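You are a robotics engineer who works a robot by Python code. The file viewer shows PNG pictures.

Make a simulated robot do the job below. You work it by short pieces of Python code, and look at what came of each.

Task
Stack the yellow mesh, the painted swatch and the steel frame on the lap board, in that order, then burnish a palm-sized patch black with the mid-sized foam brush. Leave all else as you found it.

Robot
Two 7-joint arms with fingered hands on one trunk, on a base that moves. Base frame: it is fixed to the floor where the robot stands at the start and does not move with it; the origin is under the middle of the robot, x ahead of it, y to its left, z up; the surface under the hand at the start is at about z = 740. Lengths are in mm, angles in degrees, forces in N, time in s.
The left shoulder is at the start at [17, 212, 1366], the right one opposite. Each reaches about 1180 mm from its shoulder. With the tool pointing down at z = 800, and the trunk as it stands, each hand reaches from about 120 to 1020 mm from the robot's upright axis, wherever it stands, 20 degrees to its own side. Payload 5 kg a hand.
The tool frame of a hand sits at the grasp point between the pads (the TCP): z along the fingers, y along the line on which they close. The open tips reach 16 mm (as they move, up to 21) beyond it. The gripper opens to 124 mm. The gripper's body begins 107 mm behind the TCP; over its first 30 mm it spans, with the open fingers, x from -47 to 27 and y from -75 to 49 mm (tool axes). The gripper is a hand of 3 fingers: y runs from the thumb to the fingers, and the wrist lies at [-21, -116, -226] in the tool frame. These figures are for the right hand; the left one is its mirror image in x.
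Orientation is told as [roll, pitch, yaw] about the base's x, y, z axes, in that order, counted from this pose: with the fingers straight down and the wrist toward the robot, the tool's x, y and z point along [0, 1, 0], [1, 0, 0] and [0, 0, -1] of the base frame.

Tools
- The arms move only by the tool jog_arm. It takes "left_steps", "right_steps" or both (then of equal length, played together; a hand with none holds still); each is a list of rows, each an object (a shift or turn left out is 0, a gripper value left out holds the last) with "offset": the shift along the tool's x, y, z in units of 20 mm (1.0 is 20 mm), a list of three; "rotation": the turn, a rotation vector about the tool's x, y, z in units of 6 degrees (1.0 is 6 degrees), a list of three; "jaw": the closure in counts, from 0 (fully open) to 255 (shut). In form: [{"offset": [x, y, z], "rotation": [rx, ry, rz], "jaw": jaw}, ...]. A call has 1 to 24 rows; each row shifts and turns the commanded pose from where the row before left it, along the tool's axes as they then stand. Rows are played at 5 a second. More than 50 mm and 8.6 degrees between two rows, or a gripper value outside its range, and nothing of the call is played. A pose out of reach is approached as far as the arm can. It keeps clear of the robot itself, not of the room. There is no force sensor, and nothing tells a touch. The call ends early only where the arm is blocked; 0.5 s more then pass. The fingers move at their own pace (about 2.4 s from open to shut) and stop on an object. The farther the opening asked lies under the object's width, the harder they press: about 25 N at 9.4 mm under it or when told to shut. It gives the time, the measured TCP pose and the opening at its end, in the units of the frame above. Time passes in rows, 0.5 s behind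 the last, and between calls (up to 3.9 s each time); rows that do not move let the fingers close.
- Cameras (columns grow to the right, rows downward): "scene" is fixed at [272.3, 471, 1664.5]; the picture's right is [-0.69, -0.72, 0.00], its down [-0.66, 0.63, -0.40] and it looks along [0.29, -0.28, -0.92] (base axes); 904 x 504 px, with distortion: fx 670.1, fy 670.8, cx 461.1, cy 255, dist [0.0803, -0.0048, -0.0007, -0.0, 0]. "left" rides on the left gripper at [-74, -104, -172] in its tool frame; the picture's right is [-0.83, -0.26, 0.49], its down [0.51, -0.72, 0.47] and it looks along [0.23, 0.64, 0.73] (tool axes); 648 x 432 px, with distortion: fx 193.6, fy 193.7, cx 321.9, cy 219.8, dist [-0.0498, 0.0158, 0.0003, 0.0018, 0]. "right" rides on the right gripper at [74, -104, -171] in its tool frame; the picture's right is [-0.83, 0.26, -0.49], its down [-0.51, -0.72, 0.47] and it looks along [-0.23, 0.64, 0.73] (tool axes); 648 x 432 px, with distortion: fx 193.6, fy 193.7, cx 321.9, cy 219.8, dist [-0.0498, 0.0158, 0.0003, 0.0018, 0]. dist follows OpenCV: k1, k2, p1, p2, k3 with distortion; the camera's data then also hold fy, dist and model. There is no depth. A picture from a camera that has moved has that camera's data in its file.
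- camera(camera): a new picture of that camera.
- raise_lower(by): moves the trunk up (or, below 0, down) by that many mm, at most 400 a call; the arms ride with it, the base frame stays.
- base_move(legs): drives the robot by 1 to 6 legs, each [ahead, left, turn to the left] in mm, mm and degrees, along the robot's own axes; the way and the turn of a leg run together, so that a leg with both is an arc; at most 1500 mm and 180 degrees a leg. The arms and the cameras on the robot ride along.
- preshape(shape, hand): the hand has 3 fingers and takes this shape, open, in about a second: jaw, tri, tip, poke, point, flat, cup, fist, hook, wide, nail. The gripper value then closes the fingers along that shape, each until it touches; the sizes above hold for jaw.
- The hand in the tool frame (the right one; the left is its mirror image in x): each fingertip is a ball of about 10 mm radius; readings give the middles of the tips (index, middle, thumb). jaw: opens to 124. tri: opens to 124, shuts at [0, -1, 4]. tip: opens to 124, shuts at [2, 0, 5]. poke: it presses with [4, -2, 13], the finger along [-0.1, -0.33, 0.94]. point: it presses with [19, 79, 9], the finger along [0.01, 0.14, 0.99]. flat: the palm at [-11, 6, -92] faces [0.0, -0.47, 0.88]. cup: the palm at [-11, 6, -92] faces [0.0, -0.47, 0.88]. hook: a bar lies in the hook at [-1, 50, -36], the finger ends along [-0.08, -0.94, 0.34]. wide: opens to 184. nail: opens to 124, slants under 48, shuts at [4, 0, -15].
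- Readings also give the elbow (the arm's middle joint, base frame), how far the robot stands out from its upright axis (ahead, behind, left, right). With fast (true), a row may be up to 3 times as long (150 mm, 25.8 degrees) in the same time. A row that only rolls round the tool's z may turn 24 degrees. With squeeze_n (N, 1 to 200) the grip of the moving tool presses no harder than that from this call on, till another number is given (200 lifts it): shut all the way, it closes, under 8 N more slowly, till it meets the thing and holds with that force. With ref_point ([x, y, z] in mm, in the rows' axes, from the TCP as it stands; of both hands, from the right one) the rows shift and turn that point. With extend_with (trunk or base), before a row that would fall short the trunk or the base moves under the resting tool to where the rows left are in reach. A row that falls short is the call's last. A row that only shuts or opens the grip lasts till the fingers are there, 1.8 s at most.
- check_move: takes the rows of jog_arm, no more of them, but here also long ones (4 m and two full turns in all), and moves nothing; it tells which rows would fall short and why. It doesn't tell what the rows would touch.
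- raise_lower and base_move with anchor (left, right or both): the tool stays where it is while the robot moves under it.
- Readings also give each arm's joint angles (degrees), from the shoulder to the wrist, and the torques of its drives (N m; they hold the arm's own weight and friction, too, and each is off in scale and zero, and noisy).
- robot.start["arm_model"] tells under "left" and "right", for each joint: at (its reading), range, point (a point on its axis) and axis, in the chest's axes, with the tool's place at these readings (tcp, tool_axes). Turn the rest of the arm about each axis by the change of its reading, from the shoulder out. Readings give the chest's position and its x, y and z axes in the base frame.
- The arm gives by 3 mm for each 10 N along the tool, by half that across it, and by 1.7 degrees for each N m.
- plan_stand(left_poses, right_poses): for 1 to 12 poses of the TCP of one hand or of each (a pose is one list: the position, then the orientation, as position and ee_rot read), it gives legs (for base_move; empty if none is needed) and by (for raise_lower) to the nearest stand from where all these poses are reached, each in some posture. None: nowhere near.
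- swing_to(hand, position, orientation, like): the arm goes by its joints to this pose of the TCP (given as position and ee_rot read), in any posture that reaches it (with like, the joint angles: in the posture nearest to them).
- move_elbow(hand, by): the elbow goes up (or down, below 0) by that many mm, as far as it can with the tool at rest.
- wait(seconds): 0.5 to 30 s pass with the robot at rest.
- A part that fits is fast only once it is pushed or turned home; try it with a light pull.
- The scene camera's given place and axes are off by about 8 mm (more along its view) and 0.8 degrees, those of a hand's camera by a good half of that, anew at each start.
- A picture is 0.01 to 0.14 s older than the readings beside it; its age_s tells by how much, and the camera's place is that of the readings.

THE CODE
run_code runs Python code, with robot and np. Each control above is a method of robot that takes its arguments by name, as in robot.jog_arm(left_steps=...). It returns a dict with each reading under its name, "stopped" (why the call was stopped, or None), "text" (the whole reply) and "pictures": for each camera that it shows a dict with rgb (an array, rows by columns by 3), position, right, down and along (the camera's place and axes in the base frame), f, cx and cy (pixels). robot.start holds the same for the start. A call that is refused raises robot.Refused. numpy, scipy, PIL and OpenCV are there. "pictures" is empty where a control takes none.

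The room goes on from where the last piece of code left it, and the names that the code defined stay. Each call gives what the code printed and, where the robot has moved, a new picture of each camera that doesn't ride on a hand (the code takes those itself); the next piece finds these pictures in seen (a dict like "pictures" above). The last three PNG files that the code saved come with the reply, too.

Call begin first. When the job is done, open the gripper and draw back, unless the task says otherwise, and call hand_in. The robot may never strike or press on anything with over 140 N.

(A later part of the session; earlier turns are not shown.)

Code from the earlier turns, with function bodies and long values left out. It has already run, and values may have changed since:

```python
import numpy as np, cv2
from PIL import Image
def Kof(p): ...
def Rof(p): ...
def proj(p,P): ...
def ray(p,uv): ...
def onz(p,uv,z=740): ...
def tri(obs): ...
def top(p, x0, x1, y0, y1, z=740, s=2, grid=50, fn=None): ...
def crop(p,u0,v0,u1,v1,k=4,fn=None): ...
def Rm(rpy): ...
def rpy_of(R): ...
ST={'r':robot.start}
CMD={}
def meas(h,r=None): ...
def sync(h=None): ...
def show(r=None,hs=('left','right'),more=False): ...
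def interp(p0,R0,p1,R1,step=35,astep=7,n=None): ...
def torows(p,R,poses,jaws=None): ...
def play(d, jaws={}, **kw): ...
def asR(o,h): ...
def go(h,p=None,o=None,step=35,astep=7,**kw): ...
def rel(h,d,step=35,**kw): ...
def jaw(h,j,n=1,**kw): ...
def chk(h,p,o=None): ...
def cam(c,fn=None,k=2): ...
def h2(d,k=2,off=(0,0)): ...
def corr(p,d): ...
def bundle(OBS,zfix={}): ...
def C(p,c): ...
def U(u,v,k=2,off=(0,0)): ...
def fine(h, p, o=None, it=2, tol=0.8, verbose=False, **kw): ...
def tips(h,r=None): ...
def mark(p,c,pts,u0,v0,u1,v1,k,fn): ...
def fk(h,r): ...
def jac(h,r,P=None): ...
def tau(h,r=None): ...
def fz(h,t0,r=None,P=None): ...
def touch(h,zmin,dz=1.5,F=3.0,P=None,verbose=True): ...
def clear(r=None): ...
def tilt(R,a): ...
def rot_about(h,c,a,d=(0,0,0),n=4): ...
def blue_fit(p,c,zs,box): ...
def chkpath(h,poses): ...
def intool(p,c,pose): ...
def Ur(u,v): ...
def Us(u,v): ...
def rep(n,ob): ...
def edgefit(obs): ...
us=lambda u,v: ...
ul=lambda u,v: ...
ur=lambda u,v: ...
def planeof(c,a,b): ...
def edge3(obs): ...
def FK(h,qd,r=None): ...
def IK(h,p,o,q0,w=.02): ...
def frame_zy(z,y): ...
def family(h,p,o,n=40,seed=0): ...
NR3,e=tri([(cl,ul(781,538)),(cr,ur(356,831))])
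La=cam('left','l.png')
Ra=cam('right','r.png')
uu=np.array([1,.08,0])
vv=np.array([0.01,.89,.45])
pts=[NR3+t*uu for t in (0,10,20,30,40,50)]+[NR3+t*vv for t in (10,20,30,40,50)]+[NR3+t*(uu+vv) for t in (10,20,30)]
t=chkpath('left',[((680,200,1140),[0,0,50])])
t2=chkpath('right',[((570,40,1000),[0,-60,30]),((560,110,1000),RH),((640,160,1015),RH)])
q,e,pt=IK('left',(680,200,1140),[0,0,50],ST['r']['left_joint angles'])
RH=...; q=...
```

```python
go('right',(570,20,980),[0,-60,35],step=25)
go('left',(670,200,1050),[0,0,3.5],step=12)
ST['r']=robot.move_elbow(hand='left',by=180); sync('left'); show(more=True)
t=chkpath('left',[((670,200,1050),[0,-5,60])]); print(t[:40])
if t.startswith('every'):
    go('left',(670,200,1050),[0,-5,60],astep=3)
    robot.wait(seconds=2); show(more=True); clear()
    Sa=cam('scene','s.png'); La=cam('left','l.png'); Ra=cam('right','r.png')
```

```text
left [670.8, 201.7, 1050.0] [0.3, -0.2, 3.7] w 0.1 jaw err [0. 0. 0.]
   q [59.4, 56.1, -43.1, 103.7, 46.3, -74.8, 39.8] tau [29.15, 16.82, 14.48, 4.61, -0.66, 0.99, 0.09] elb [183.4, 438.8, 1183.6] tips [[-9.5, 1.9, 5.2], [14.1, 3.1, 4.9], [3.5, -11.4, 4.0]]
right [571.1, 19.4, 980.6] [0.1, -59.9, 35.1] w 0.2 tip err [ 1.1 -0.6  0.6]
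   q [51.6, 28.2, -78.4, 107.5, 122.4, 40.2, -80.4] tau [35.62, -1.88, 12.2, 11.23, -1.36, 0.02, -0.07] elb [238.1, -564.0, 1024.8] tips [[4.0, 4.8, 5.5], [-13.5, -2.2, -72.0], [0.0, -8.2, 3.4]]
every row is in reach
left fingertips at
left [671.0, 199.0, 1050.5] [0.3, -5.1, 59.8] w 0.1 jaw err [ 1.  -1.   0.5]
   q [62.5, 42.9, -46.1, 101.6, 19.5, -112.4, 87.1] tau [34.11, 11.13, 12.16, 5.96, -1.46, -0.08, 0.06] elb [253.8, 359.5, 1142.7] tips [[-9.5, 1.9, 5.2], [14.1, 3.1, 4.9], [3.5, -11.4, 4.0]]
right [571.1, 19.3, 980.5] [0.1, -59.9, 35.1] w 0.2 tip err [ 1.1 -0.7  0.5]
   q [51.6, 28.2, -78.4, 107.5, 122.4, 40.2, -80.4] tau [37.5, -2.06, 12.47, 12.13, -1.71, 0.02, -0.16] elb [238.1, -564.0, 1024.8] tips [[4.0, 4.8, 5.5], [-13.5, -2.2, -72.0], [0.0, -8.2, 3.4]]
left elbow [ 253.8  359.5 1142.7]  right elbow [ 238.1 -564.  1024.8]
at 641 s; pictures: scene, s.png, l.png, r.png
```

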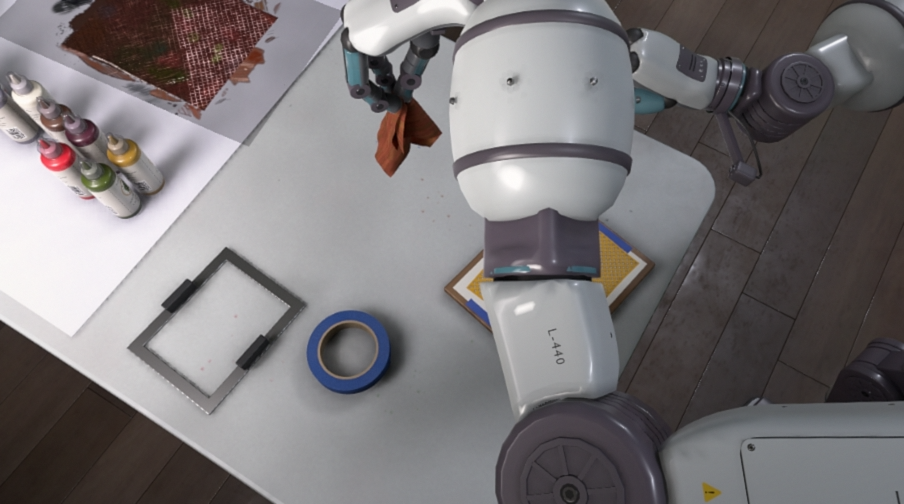

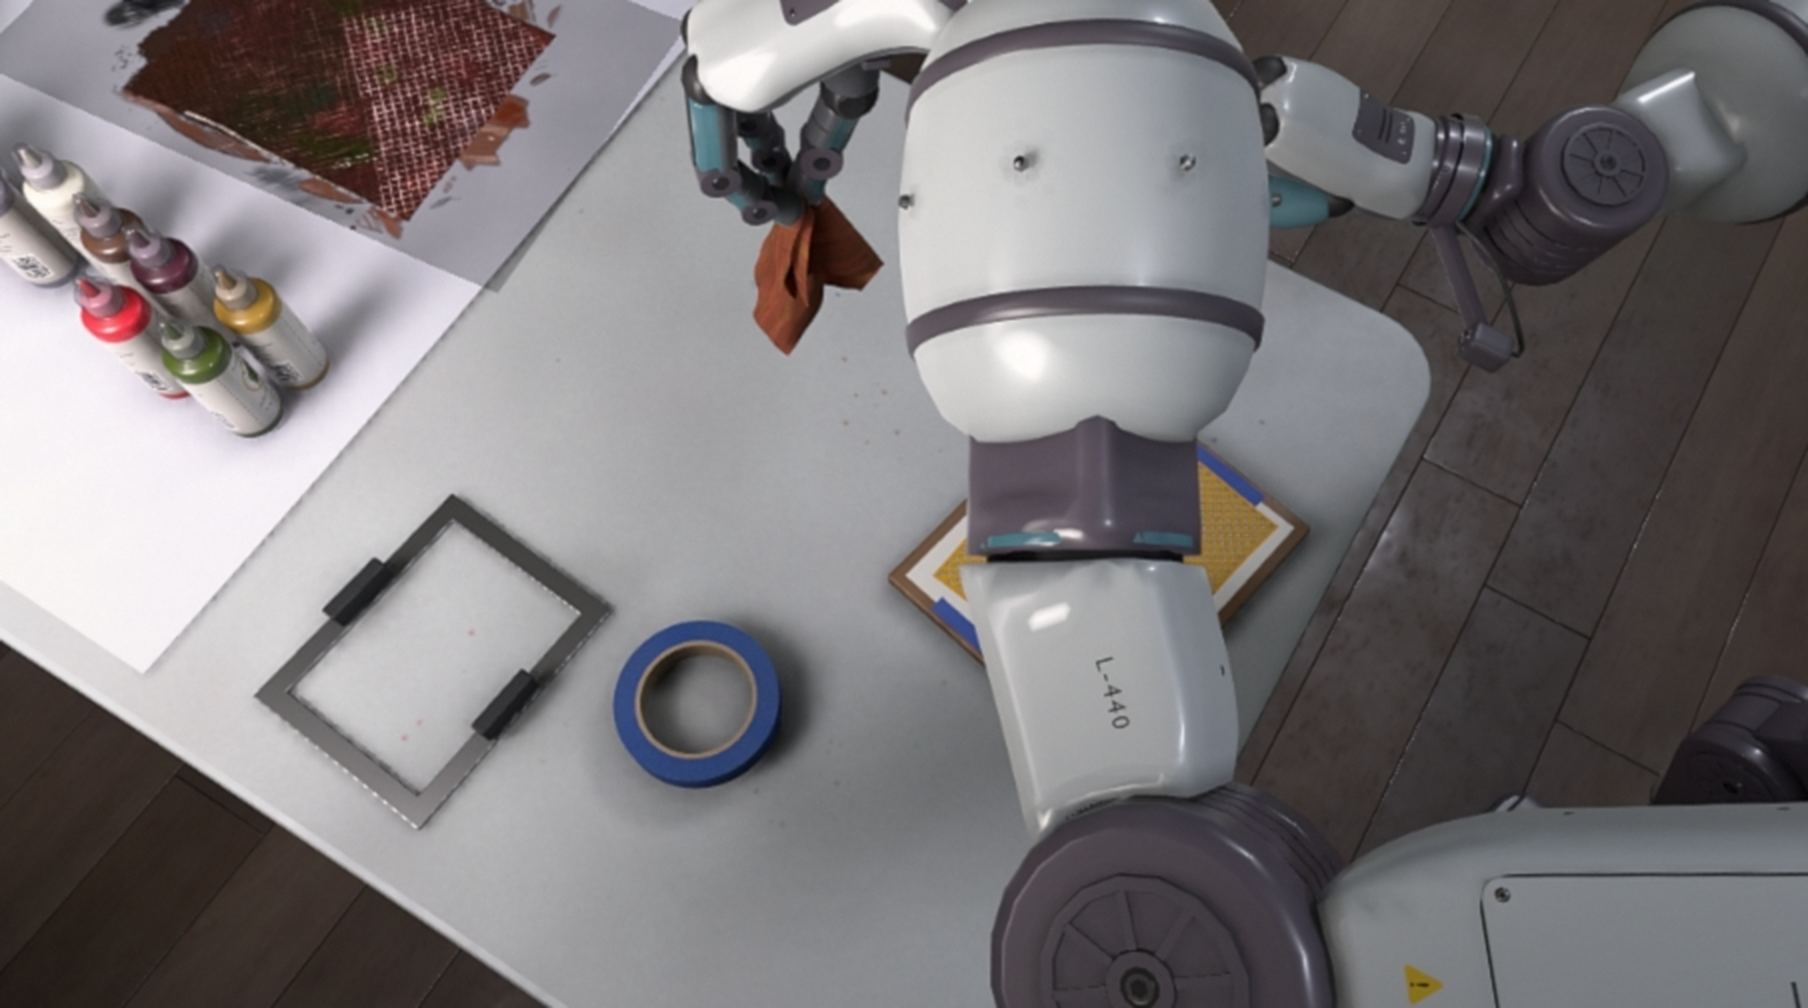

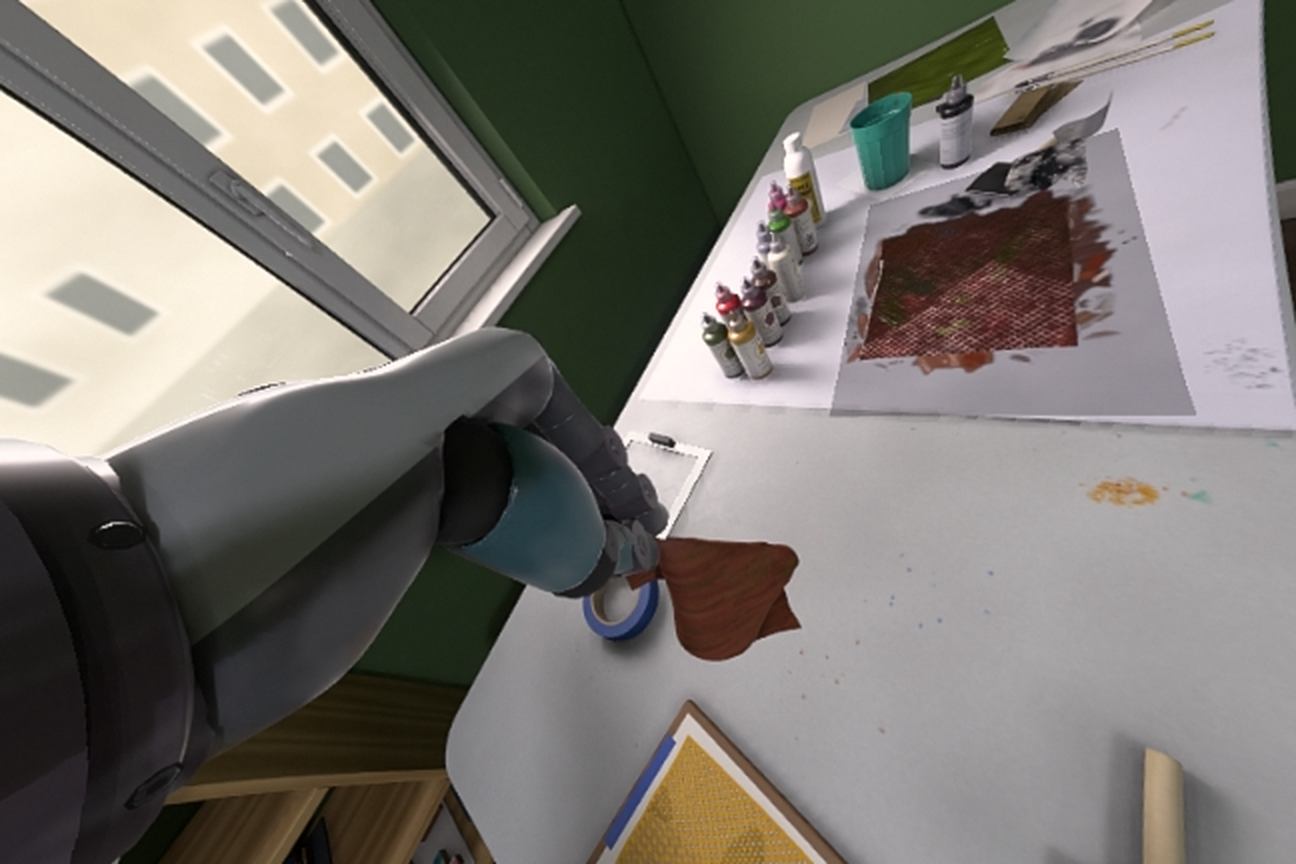

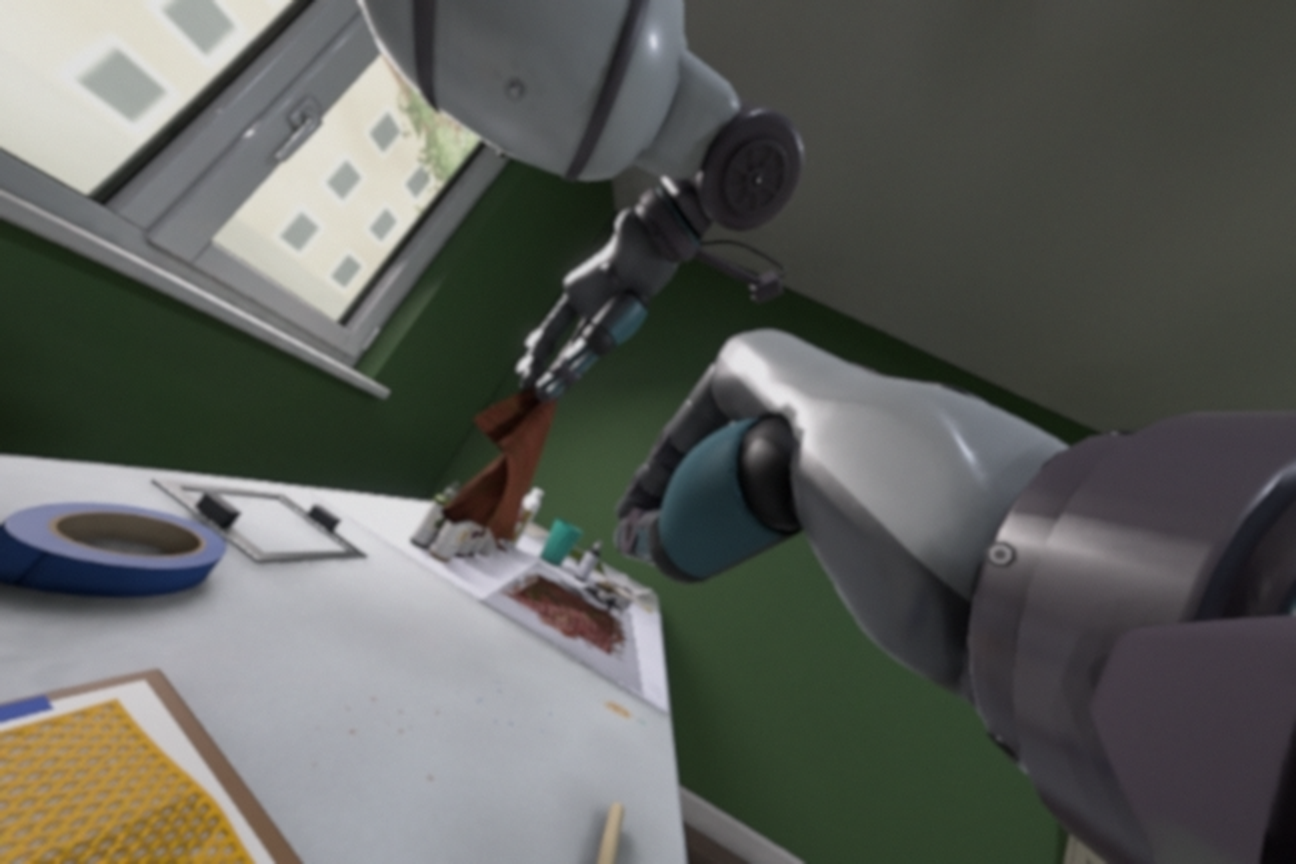

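```python
Ra0=Ra
def RHS(hdg,el=0,roll=90):
    a=np.radians(hdg); e=np.radians(el); z=np.array([np.cos(a)*np.cos(e),np.sin(a)*np.cos(e),np.sin(e)])
    rgt=np.array([np.sin(a),-np.cos(a),0]); up=np.cross(rgt,z); r_=np.radians(roll)
    return frame_zy(z,up*np.cos(r_)+rgt*np.sin(r_))
path=[((580,50,960),RHS(35,-15,45)),((600,80,930),RHS(35,0,90))]
t=chkpath('right',path); print(t[:200])
if t.startswith('every'):
    for p,o in path: go('right',p,o,step=20,astep=6)
    show(more=True); clear()
    Sa=cam('scene'); La=cam('left'); Ra=cam('right','r.png')
    crop(Sa,350,80,470,200,8,'s.png'); crop(Ra0,200,180,300,290,8,'l.png')
```

```text
every row is in reach
right fingertips at the last pose, as now bent (base frame): [[608.0, 77.0, 934.0], [541.0, 40.0, 916.0], [598.0, 88.0, 929.0]]
left [670.7, 198.9, 1050.1] [-0.1, -5.0, 59.7] w 0.1 jaw err [ 0.7 -1.1  0.1]
   q [62.4, 43.0, -45.9, 101.8, 19.5, -112.2, 87.3] tau [33.92, 11.71, 13.03, 5.76, -1.42, 0.06, 0.1] elb [255.0, 364.7, 1140.5] tips [[-9.5, 1.9, 5.2], [14.1, 3.1, 4.9], [3.5, -11.4, 4.0]]
right [600.3, 78.3, 927.7] [89.9, 0.3, -54.6] w 0.2 tip err [ 0.3 -1.7 -2.3]
   q [30.0, -0.4, -59.5, 85.2, 107.8, 61.1, -5.2] tau [29.52, -22.61, 4.72, 14.53, -2.38, -0.61, -0.45] elb [117.5, -334.5, 906.7] tips [[4.0, 4.8, 5.5], [-13.5, -2.2, -72.0], [0.0, -8.2, 3.4]]
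left elbow [ 255.   364.7 1140.5]  right elbow [ 117.5 -334.5  906.7]
at 646 s; pictures: scene, r.png, s.png, l.png
```

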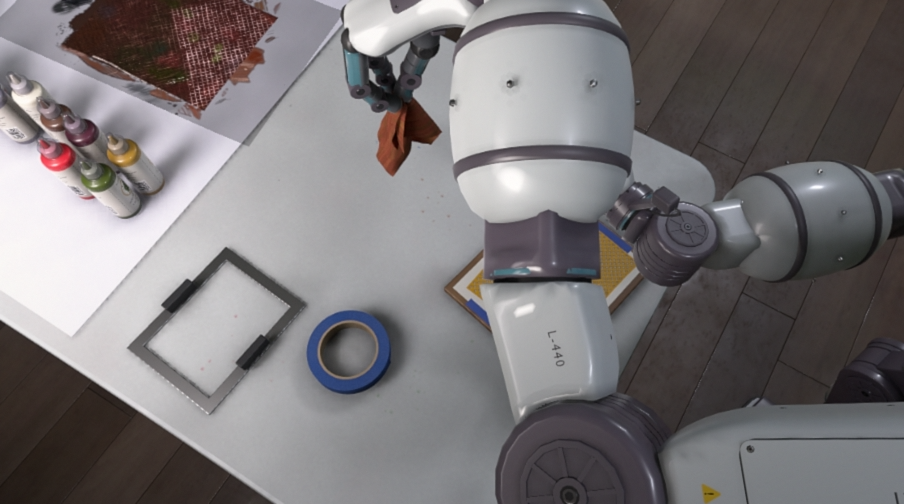

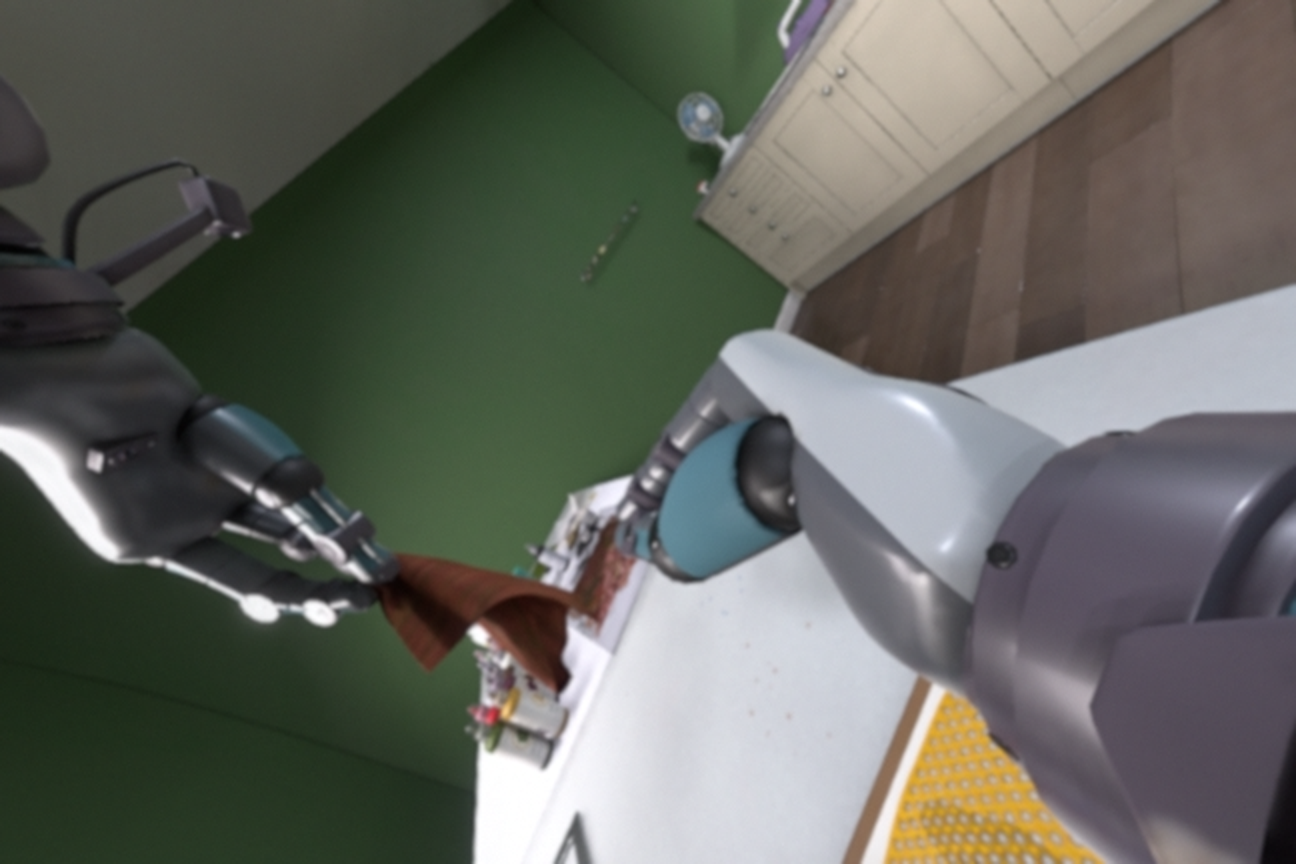

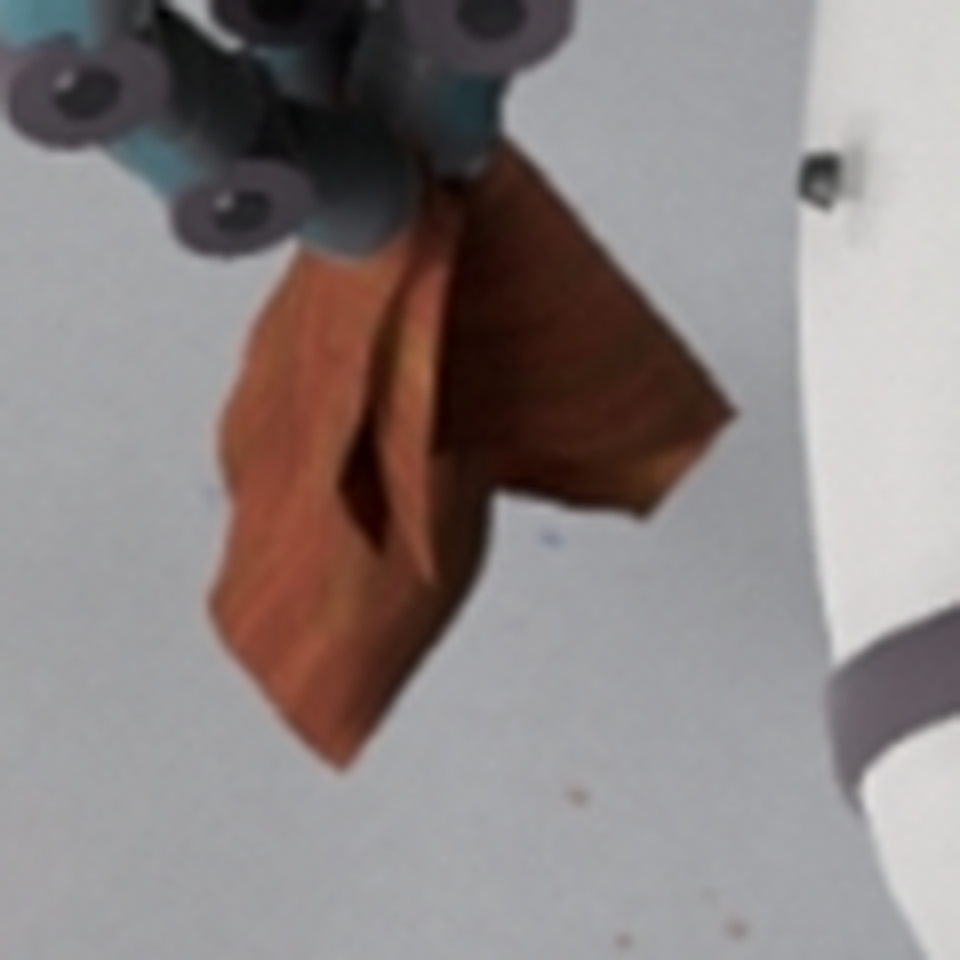

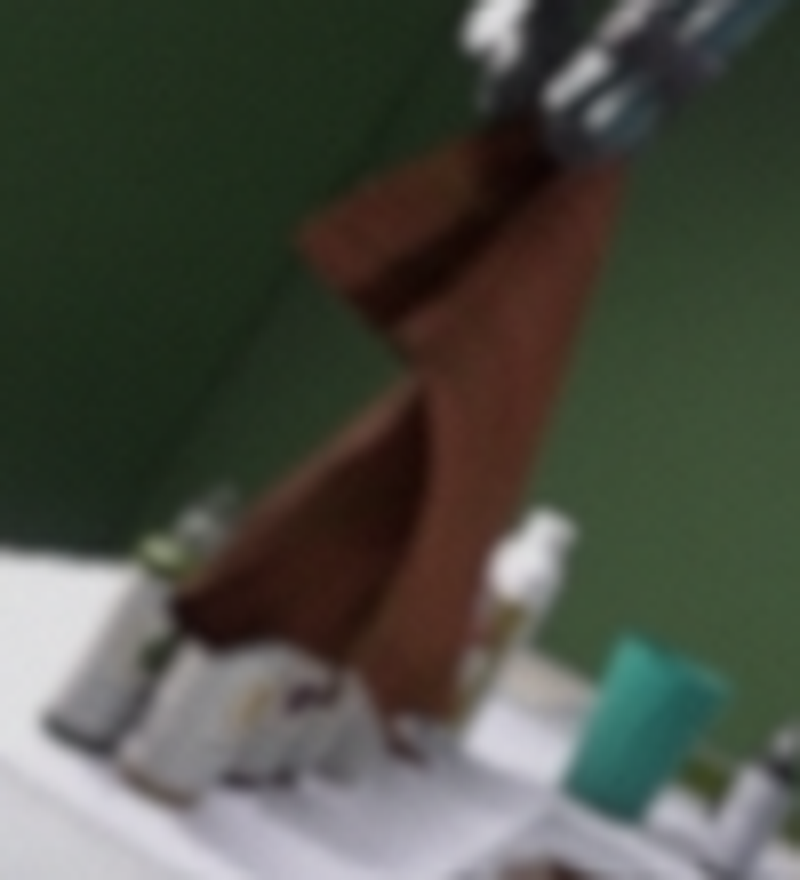

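```python
crop(Ra,180,260,310,360,8,'r.png'); crop(La,300,240,420,340,8,'l.png')
c0,c1,cs,cl=C(Ra0,'right'),C(Ra,'right'),C(Sa,'scene'),C(La,'left')
print(np.round(c0['position']),np.round(c1['position']),np.round(cl['position']))
```

```text
[360. -44. 979.] [ 393.   62. 1001.] [ 679.   63. 1212.]
at 646 s; pictures: r.png, l.png
```

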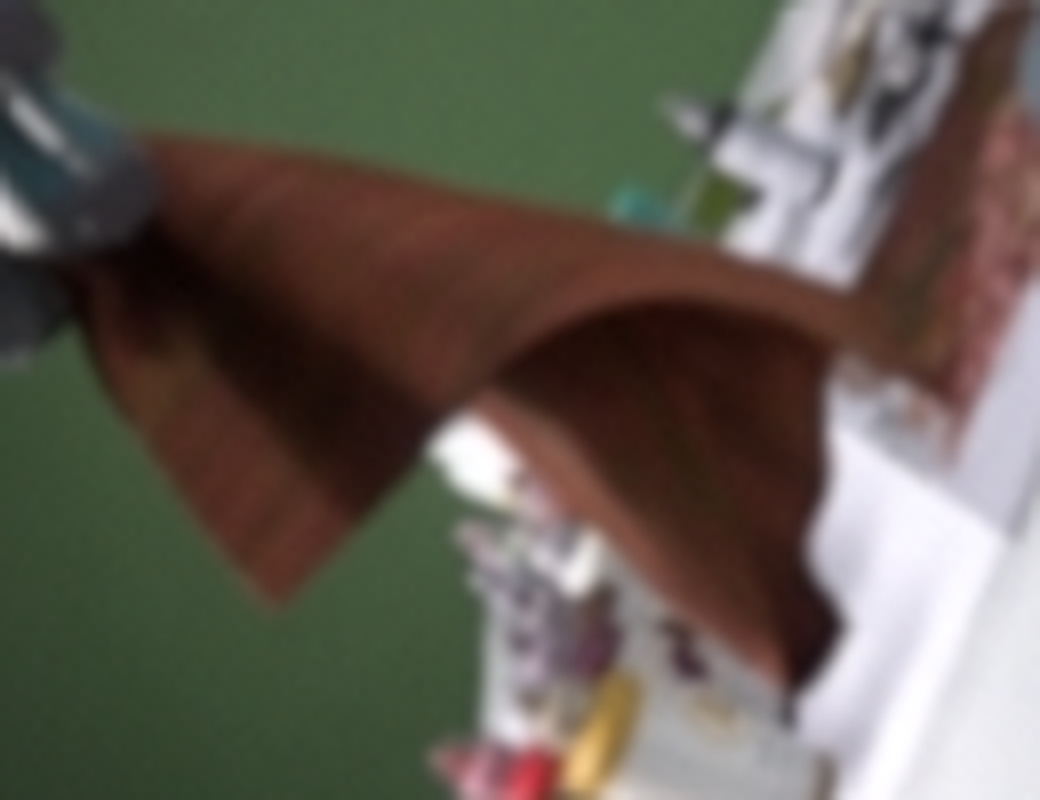

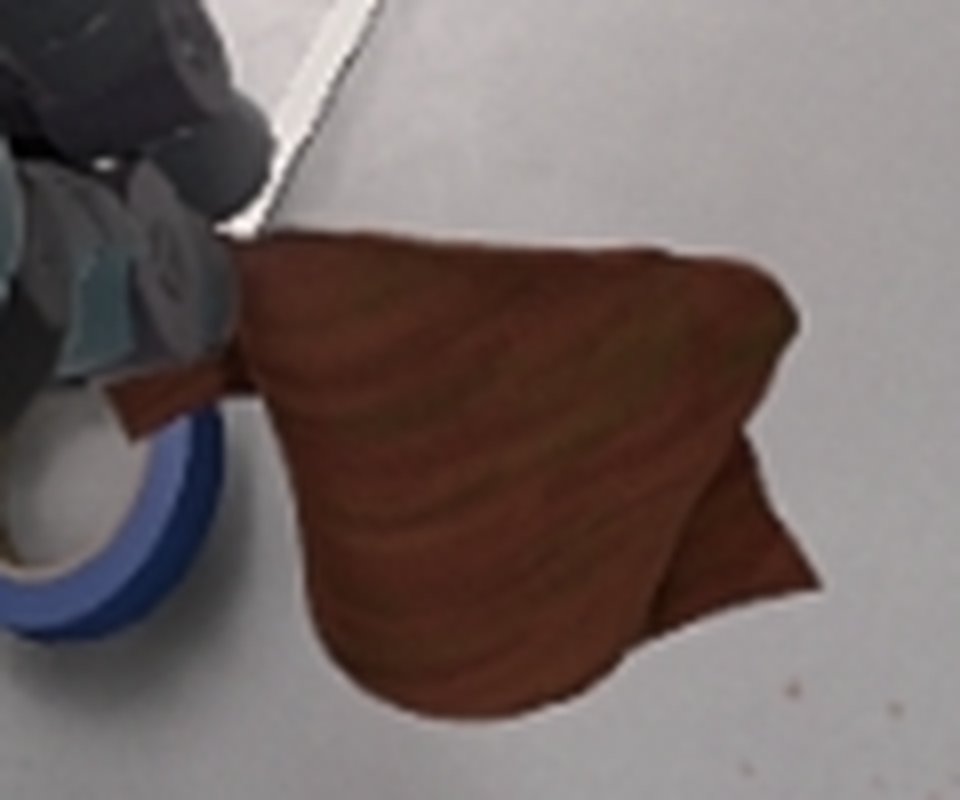

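```python
u0=lambda u,v:U(u,v,8,(200,180)); u1=lambda u,v:U(u,v,8,(180,260)); us=lambda u,v:U(u,v,8,(350,80))
print('FL',tri([(c0,u0(295,240)),(c1,u1(275,612)),(cl,ul(135,443)),(cs,us(435,588))]))
print('NR',tri([(c0,u0(412,768)),(cl,ul(823,589))]))
print('FR',tri([(c0,u0(170,605)),(c1,u1(790,695)),(cs,us(342,775))]))
def dens(P,n=40):
    P=np.array(P,float); return np.vstack([np.linspace(P[i],P[i+1],n,endpoint=False) for i in range(len(P)-1)])
def match(ca,pa,cb,PB):
    out=[]
    for p in pa:
        best=min(((np.linalg.norm(np.concatenate(tri([(ca,p),(cb,q)])[1]))+1e-3*0,i) for i,q in enumerate(PB)))
        out.append((tri([(ca,p),(cb,PB[best[1]])])[0],best[0]))
    return out
E0=[u0(*p) for p in dens([(370,325),(385,335),(420,380),(432,450),(415,540),(375,620),(350,665),(385,735),(412,768)],15)]
for X,e in match(c1,[u1(*p) for p in [(440,420),(490,385),(560,330),(650,300),(740,308),(790,325),(830,345),(880,365),(940,388)]],c0,E0):
    print(np.round(X,1),round(e,2),np.round((proj(cs,X)[0]-(350,80)+.5)*8),np.round((proj(cl,X)[0]-(300,240)+.5)*8))
```

```text
FL (array([635.06, 222.49, 986.54]), [array([0. , 0.1]), array([-0.4, -0.9]), array([0.1, 0.8]), array([-1. ,  0.7])])
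NR (array([685.71, 151.83, 894.41]), [array([1.6, 1.4]), array([-2.8, -0.5])])
FR (array([665.05, 223.42, 898.16]), [array([-0.1,  0.2]), array([-0.3, -0.4]), array([0. , 0.4])])
[640.8 191.1 978.3] 0.2 [564. 475.] [302. 554.]
[605.  165.7 978.5] 0.0 [854. 522.] [270. 874.]
[634.3 168.2 970.4] 0.0 [708. 441.] [400. 698.]
[633.  158.  961.1] 0.0 [765. 442.] [469. 763.]
[638.7 155.5 946.9] 0.2 [753. 462.] [536. 755.]
[640.3 155.1 938.2] 0.0 [749. 486.] [563. 755.]
[644.1 156.8 929.4] 0.2 [726. 508.] [586. 735.]
[643.3 155.9 920.8] 0.1 [735. 538.] [605. 750.]
[682.8 168.8 897.2] 1.79 [519. 515.] [710. 536.]
at 646 s; pictures: none, as the robot has not moved
```

```python
EL=[ul(*p) for p in dens([(300,520),(310,600),(340,670),(400,708),(470,720),(550,703),(620,660),(700,612),(823,589)],15)]
for cc,pp in ((c1,[u1(*p) for p in [(490,385),(560,330),(650,300),(740,308),(790,325),(830,345),(880,365),(940,388)]]),(c0,[u0(*p) for p in [(420,380),(432,450),(415,540),(375,620),(350,665),(385,735)]])):
  for X,e in match(cc,pp,cl,EL):
    print(np.round(X,1),round(e,2),np.round((proj(cs,X)[0]-(350,80)+.5)*8),np.round((proj(cl,X)[0]-(300,240)+.5)*8))
  print()
print('scene tips',tri([(cs,us(740,412)),(c1,u1(640,300))]),tri([(cs,us(645,520)),(c1,u1(445,415))]))
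print('nose',tri([(cl,ul(797,318)),(cs,us(300,330))]))
```

```text
[633.3 179.5 975.4] 0.0 [657. 471.] [331. 647.]
[633.2 167.8 970.5] 0.14 [715. 444.] [397. 706.]
[639.  160.5 960. ] 0.17 [726. 431.] [482. 719.]
[646.7 158.4 945.2] 0.1 [705. 448.] [555. 700.]
[651.5 159.3 935.3] 0.0 [682. 468.] [588. 681.]
[654.9 160.7 926.5] 0.17 [663. 491.] [610. 666.]
[659.  162.  915.7] 0.2 [642. 518.] [637. 651.]
[665.4 163.5 901.6] 0.17 [612. 547.] [674. 629.]

[632.9 170.3 973.5] 0.0 [703. 444.] [376. 693.]
[637.5 161.7 962. ] 0.1 [727. 435.] [465. 720.]
[645.6 159.4 943.5] 0.1 [705. 461.] [550. 703.]
[652.2 162.4 924.1] 0.1 [667. 516.] [598. 675.]
[655.7 164.5 912.7] 0.1 [646. 550.] [621. 661.]
[673.9 159.  900.3] 0.24 [598. 503.] [723. 608.]

scene tips (array([637.71, 159.12, 962.47]), [array([-0.3,  1.2]), array([-0.1, -1.3])]) (array([628.17, 185.61, 978.17]), [array([ 0.4, -1.8]), array([0., 2.])])
nose (array([726.78, 174.51, 908.13]), [array([-0.1, -1.1]), array([1.2, 0.5])])
at 646 s; pictures: none, as the robot has not moved
```

```python
PL0=meas('left')[0].copy(); PINCH_REL=np.array([675,161,924])-PL0
for d in ([-10,-80,30],[0,-60,30],[20,-80,30]):
    pl=PL0+d; P=pl+PINCH_REL
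    print(d,chk('left',pl,[0,-8,60])[:30].replace('\n',' '))
    for hg,el in ((12,20),(20,20)):
        R_=RHS(hg,el); t=chkpath('right',[((570,40,930),RHS(30,5)),(P-np.array([70,0,20]),R_),(P,R_)]); print('  ',hg,el,t[:160].replace('\n',' '))
        q,e,pt=IK('right',P,R_,ST['r']['right_joint angles']); print('    ',np.round(q),round(e,1),np.round(pt[3]),np.round(pt[5]))
```

```text
[-10, -80, 30] every row is in reach left fin
   12 20 every row is in reach right fingertips at the last pose, as now bent (base frame): [[670.0, 76.0, 959.0], [604.0, 70.0, 917.0], [667.0, 89.0, 954.0]]
     [ 43. -17. -61.  48.  92.  87.  26.] 0.0 [ 197. -196.  981.] [441. 152. 857.]
   20 20 every row is in reach right fingertips at the last pose, as now bent (base frame): [[670.0, 76.0, 959.0], [606.0, 61.0, 917.0], [665.0, 89.0, 954.0]]
     [ 41. -12. -62.  55.  92.  80.  25.] 0.0 [ 191. -236.  962.] [433. 120. 857.]
[0, -60, 30] every row is in reach left fin
   12 20 every row is in reach right fingertips at the last pose, as now bent (base frame): [[680.0, 96.0, 959.0], [614.0, 90.0, 917.0], [677.0, 109.0, 954.0]]
     [ 45. -21. -62.  40.  93.  87.  29.] 0.0 [ 207. -168. 1003.] [451. 172. 857.]
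   20 20 every row is in reach right fingertips at the last pose, as now bent (base frame): [[680.0, 96.0, 959.0], [616.0, 81.0, 917.0], [675.0, 109.0, 954.0]]
     [ 43. -15. -63.  50.  93.  80.  27.] 0.0 [ 202. -211.  978.] [443. 140. 857.]
[20, -80, 30] every row is in reach left fin
   12 20 every row is in reach right fingertips at the last pose, as now bent (base frame): [[700.0, 76.0, 959.0], [634.0, 70.0, 917.0], [697.0, 89.0, 954.0]]
     [ 46. -19. -61.  41.  94.  86.  29.] 0.0 [ 217. -181. 1003.] [471. 152. 857.]
   20 20 every row is in reach right fingertips at the last pose, as now bent (base frame): [[700.0, 76.0, 959.0], [636.0, 61.0, 916.0], [695.0, 89.0, 954.0]]
     [ 44. -14. -62.  50.  93.  78.  28.] 0.0 [ 211. -223.  979.] [463. 120. 857.]
at 646 s; pictures: scene
```

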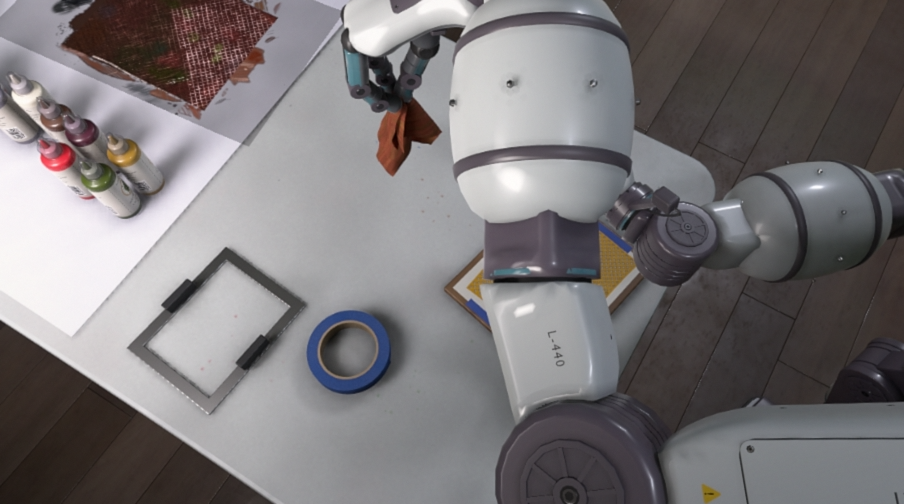

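```python
go('right',(570,10,950),RHS(30,5),step=20)
jaw('right',200,2)
fine('left',PL0+[-10,-80,40],[0,-6,60],step=10)
PL=meas('left')[0]; P=PL+PINCH_REL; RP=RHS(15,20)
t=chkpath('right',[(P-np.array([58,3,8]),RP),(P,RP)]); print(t[:40])
if t.startswith('every'):
    fine('right',P-np.array([58,3,8]),RP,step=15,astep=4)
    robot.wait(seconds=1.5)
    show(more=True)
    Sa=cam('scene'); La=cam('left'); Ra=cam('right')
    EDGE=np.array([(633,168,971),(638,160,961),(646,159,944),(652,161,930),(657,164,914),(684,150,896),(675,161,924)])-PL0+PL
    mark(La,'left',EDGE,300,240,480,400,6,'l.png'); mark(Ra,'right',EDGE,200,200,380,360,6,'r.png')
```

```text
every row is in reach
right fingertips a
left [661.4, 119.5, 1090.0] [-0.5, -5.9, 59.8] w 0.1 jaw err [ 0.7  0.6 -0.1]
   q [83.2, 44.0, -71.7, 104.4, 36.2, -113.9, 105.5] tau [36.19, 5.63, 14.55, 2.78, -1.47, -0.36, 0.13] elb [304.5, 364.3, 1248.0] tips [[-9.5, 1.9, 5.2], [14.1, 3.1, 4.9], [3.5, -11.4, 4.0]]
right [607.7, 76.2, 956.9] [110.1, 0.0, -74.9] w 25.0 tip err [-0.4 -2.7  1.4]
   q [43.8, -9.3, -75.5, 61.6, 103.3, 94.5, 21.2] tau [34.28, -28.0, 6.31, 11.53, -2.61, 0.02, -0.45] elb [206.9, -257.4, 964.6] tips [[2.0, 23.5, 5.0], [-12.9, -4.0, -57.2], [-0.3, -23.5, 4.2]]
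at 657 s; pictures: scene, l.png, r.png
```

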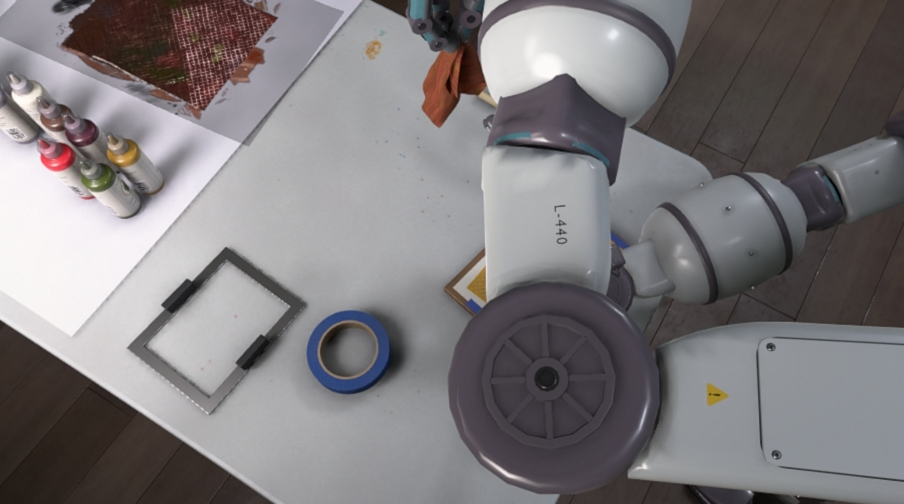

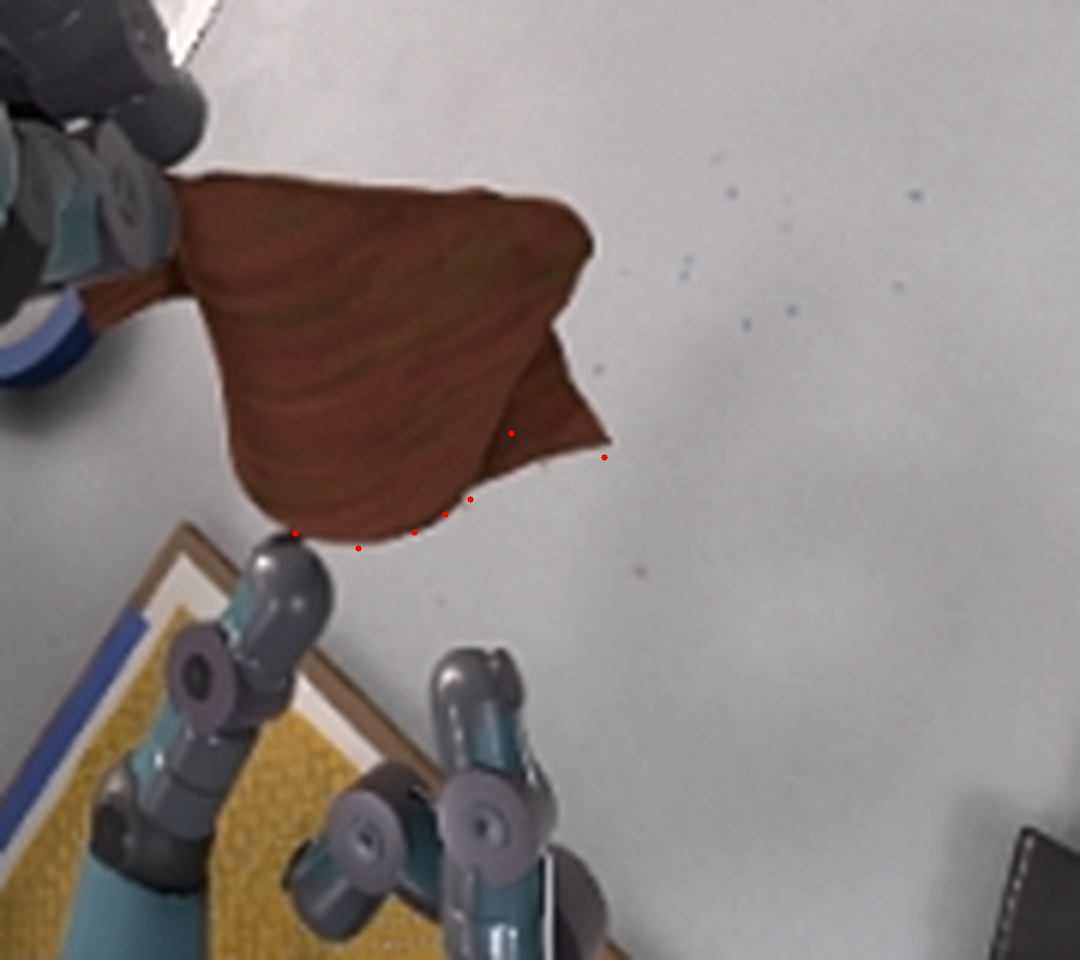

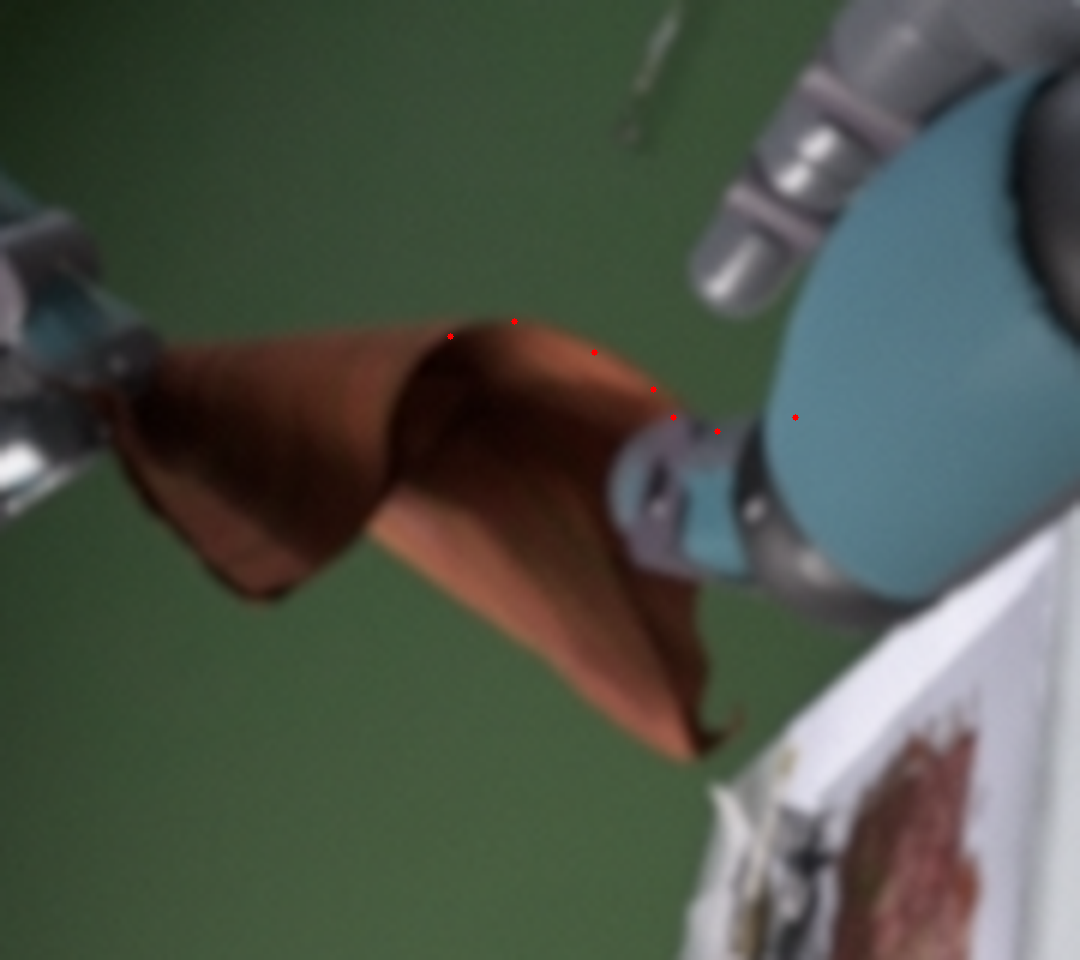

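```python
go('right',P+np.array([3,1,0]),RP,step=7)
La0=cam('left'); Ra0=cam('right'); show(more=True)
jaw('right',255,4,squeeze_n=8)
show(more=True)
La=cam('left'); Ra=cam('right')
a=np.hstack([np.array(crop(p,310,240,460,380,4)) for p in (La0,La)]); b=np.hstack([np.array(crop(p,200,200,350,340,4)) for p in (Ra0,Ra)])
Image.fromarray(np.vstack([a,b])).save('l.png')
```

```text
left [661.3, 119.4, 1089.9] [-0.5, -5.9, 59.8] w 0.1 jaw err [ 0.6  0.5 -0.2]
   q [83.2, 44.0, -71.8, 104.4, 36.2, -113.9, 105.5] tau [36.86, 5.76, 14.98, 3.11, -1.39, -0.35, 0.04] elb [308.0, 360.3, 1251.4] tips [[-9.5, 1.9, 5.2], [14.1, 3.1, 4.9], [3.5, -11.4, 4.0]]
right [667.9, 82.9, 964.0] [109.6, 0.2, -74.9] w 25.0 tip err [-1.2  0.   0.5]
   q [53.3, -11.5, -82.9, 52.6, 116.6, 95.3, 26.7] tau [41.02, -25.59, 8.41, 10.58, -2.26, 0.09, -0.52] elb [261.9, -238.5, 1011.3] tips [[2.0, 23.5, 5.0], [-12.9, -4.0, -57.2], [-0.3, -23.5, 4.2]]
left [661.3, 119.5, 1090.0] [-0.5, -5.9, 59.8] w 0.1 jaw err [ 0.6  0.6 -0.1]
   q [83.2, 44.0, -71.8, 104.4, 36.2, -113.9, 105.5] tau [36.73, 5.48, 14.38, 2.57, -1.4, -0.37, 0.1] elb [308.0, 360.3, 1251.4] tips [[-9.5, 1.9, 5.2], [14.1, 3.1, 4.9], [3.5, -11.4, 4.0]]
right [667.9, 82.7, 963.9] [109.5, 0.2, -74.9] w 0.3 tip err [-1.2 -0.2  0.4]
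   q [53.3, -11.5, -82.9, 52.7, 116.6, 95.4, 26.7] tau [40.09, -26.28, 8.15, 9.63, -2.42, 0.17, -0.47] elb [261.9, -238.5, 1011.3] tips [[2.8, 6.4, 6.0], [-12.9, -3.9, -66.9], [-0.1, -10.2, 3.7]]
at 662 s; pictures: scene, l.png
```

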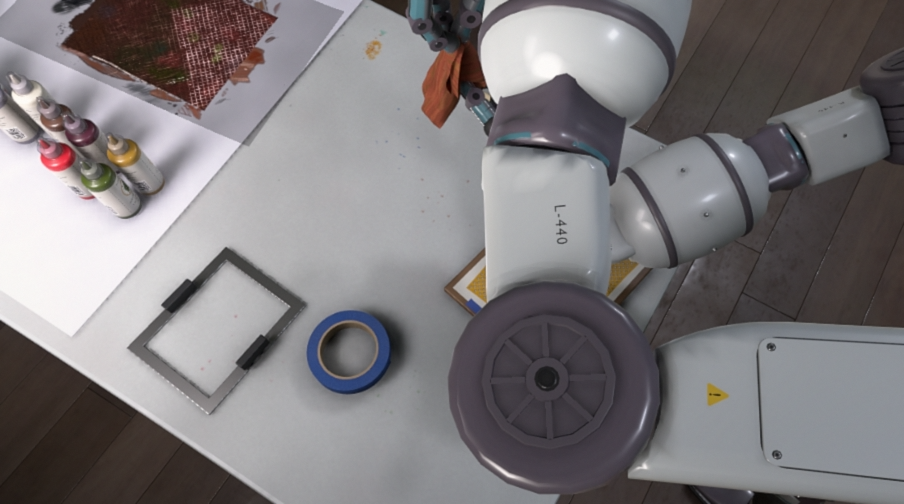

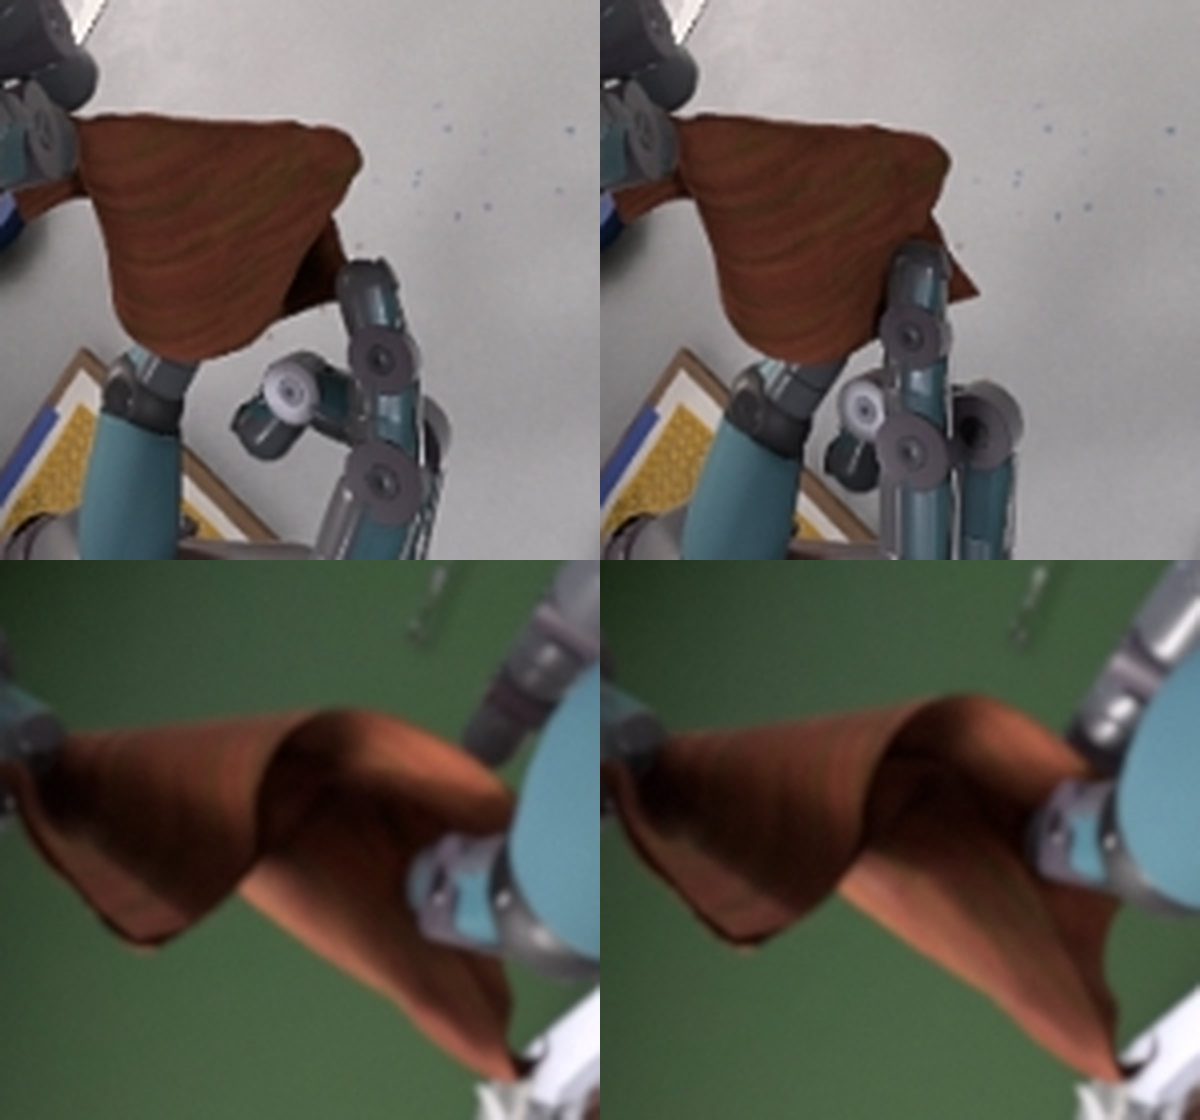

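```python
from scipy.spatial.transform import Slerp
def both(pr,Rr,pl,Rl,n,arc=True,check=True,**kw):
    Rr=asR(Rr,'right'); Rl=asR(Rl,'left'); pr=np.array(pr,float); pl=np.array(pl,float)
    A=interp(*CMD['right'],pr,Rr,n=n); B=interp(*CMD['left'],pl,Rl,n=n)
    if arc:
        d0=np.linalg.norm(CMD['left'][0]-CMD['right'][0]); d1=np.linalg.norm(pl-pr)
        B=[(a[0]+(b[0]-a[0])/np.linalg.norm(b[0]-a[0])*(d0+(d1-d0)*(i+1)/n),b[1]) for i,(a,b) in enumerate(zip(A,B))]
    if check:
        t=robot.check_move(left_steps=torows(*CMD['left'],B[:24]),right_steps=torows(*CMD['right'],A[:24]))['text']
        if not t.startswith('every'): print(t[:700]); return None
    return play({'right':A,'left':B},**kw)
r=both((650,50,975),RHS(20,5,55),(660,135,1070),[0,-3,35],14)
show(more=True); clear()
La=cam('left','l.png'); Ra=cam('right','r.png')
```

```text
left [661.1, 134.9, 1068.6] [-0.5, -3.3, 35.0] w 0.1 jaw err [ 1.1 -0.1 -1.4]
   q [81.5, 53.0, -72.2, 109.3, 38.4, -92.7, 86.3] tau [33.72, 8.23, 15.59, 3.03, -1.36, 0.03, 0.13] elb [255.3, 416.4, 1259.2] tips [[-9.5, 1.9, 5.2], [14.1, 3.1, 4.9], [3.5, -11.4, 4.0]]
right [649.1, 49.7, 977.7] [95.7, -34.8, -73.1] w 0.3 tip err [-0.9 -0.3  2.7]
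   q [57.7, 1.8, -92.8, 71.3, 114.3, 95.9, -11.4] tau [41.79, -17.16, 10.7, 8.66, -2.44, 0.17, -0.34] elb [294.6, -348.2, 1020.9] tips [[3.6, 6.8, 5.8], [-12.8, -3.0, -70.8], [-0.3, -11.1, 4.1]]
left elbow [ 255.3  416.4 1259.2]  right elbow [ 294.6 -348.2 1020.9]
at 671 s; pictures: scene, l.png, r.png
```

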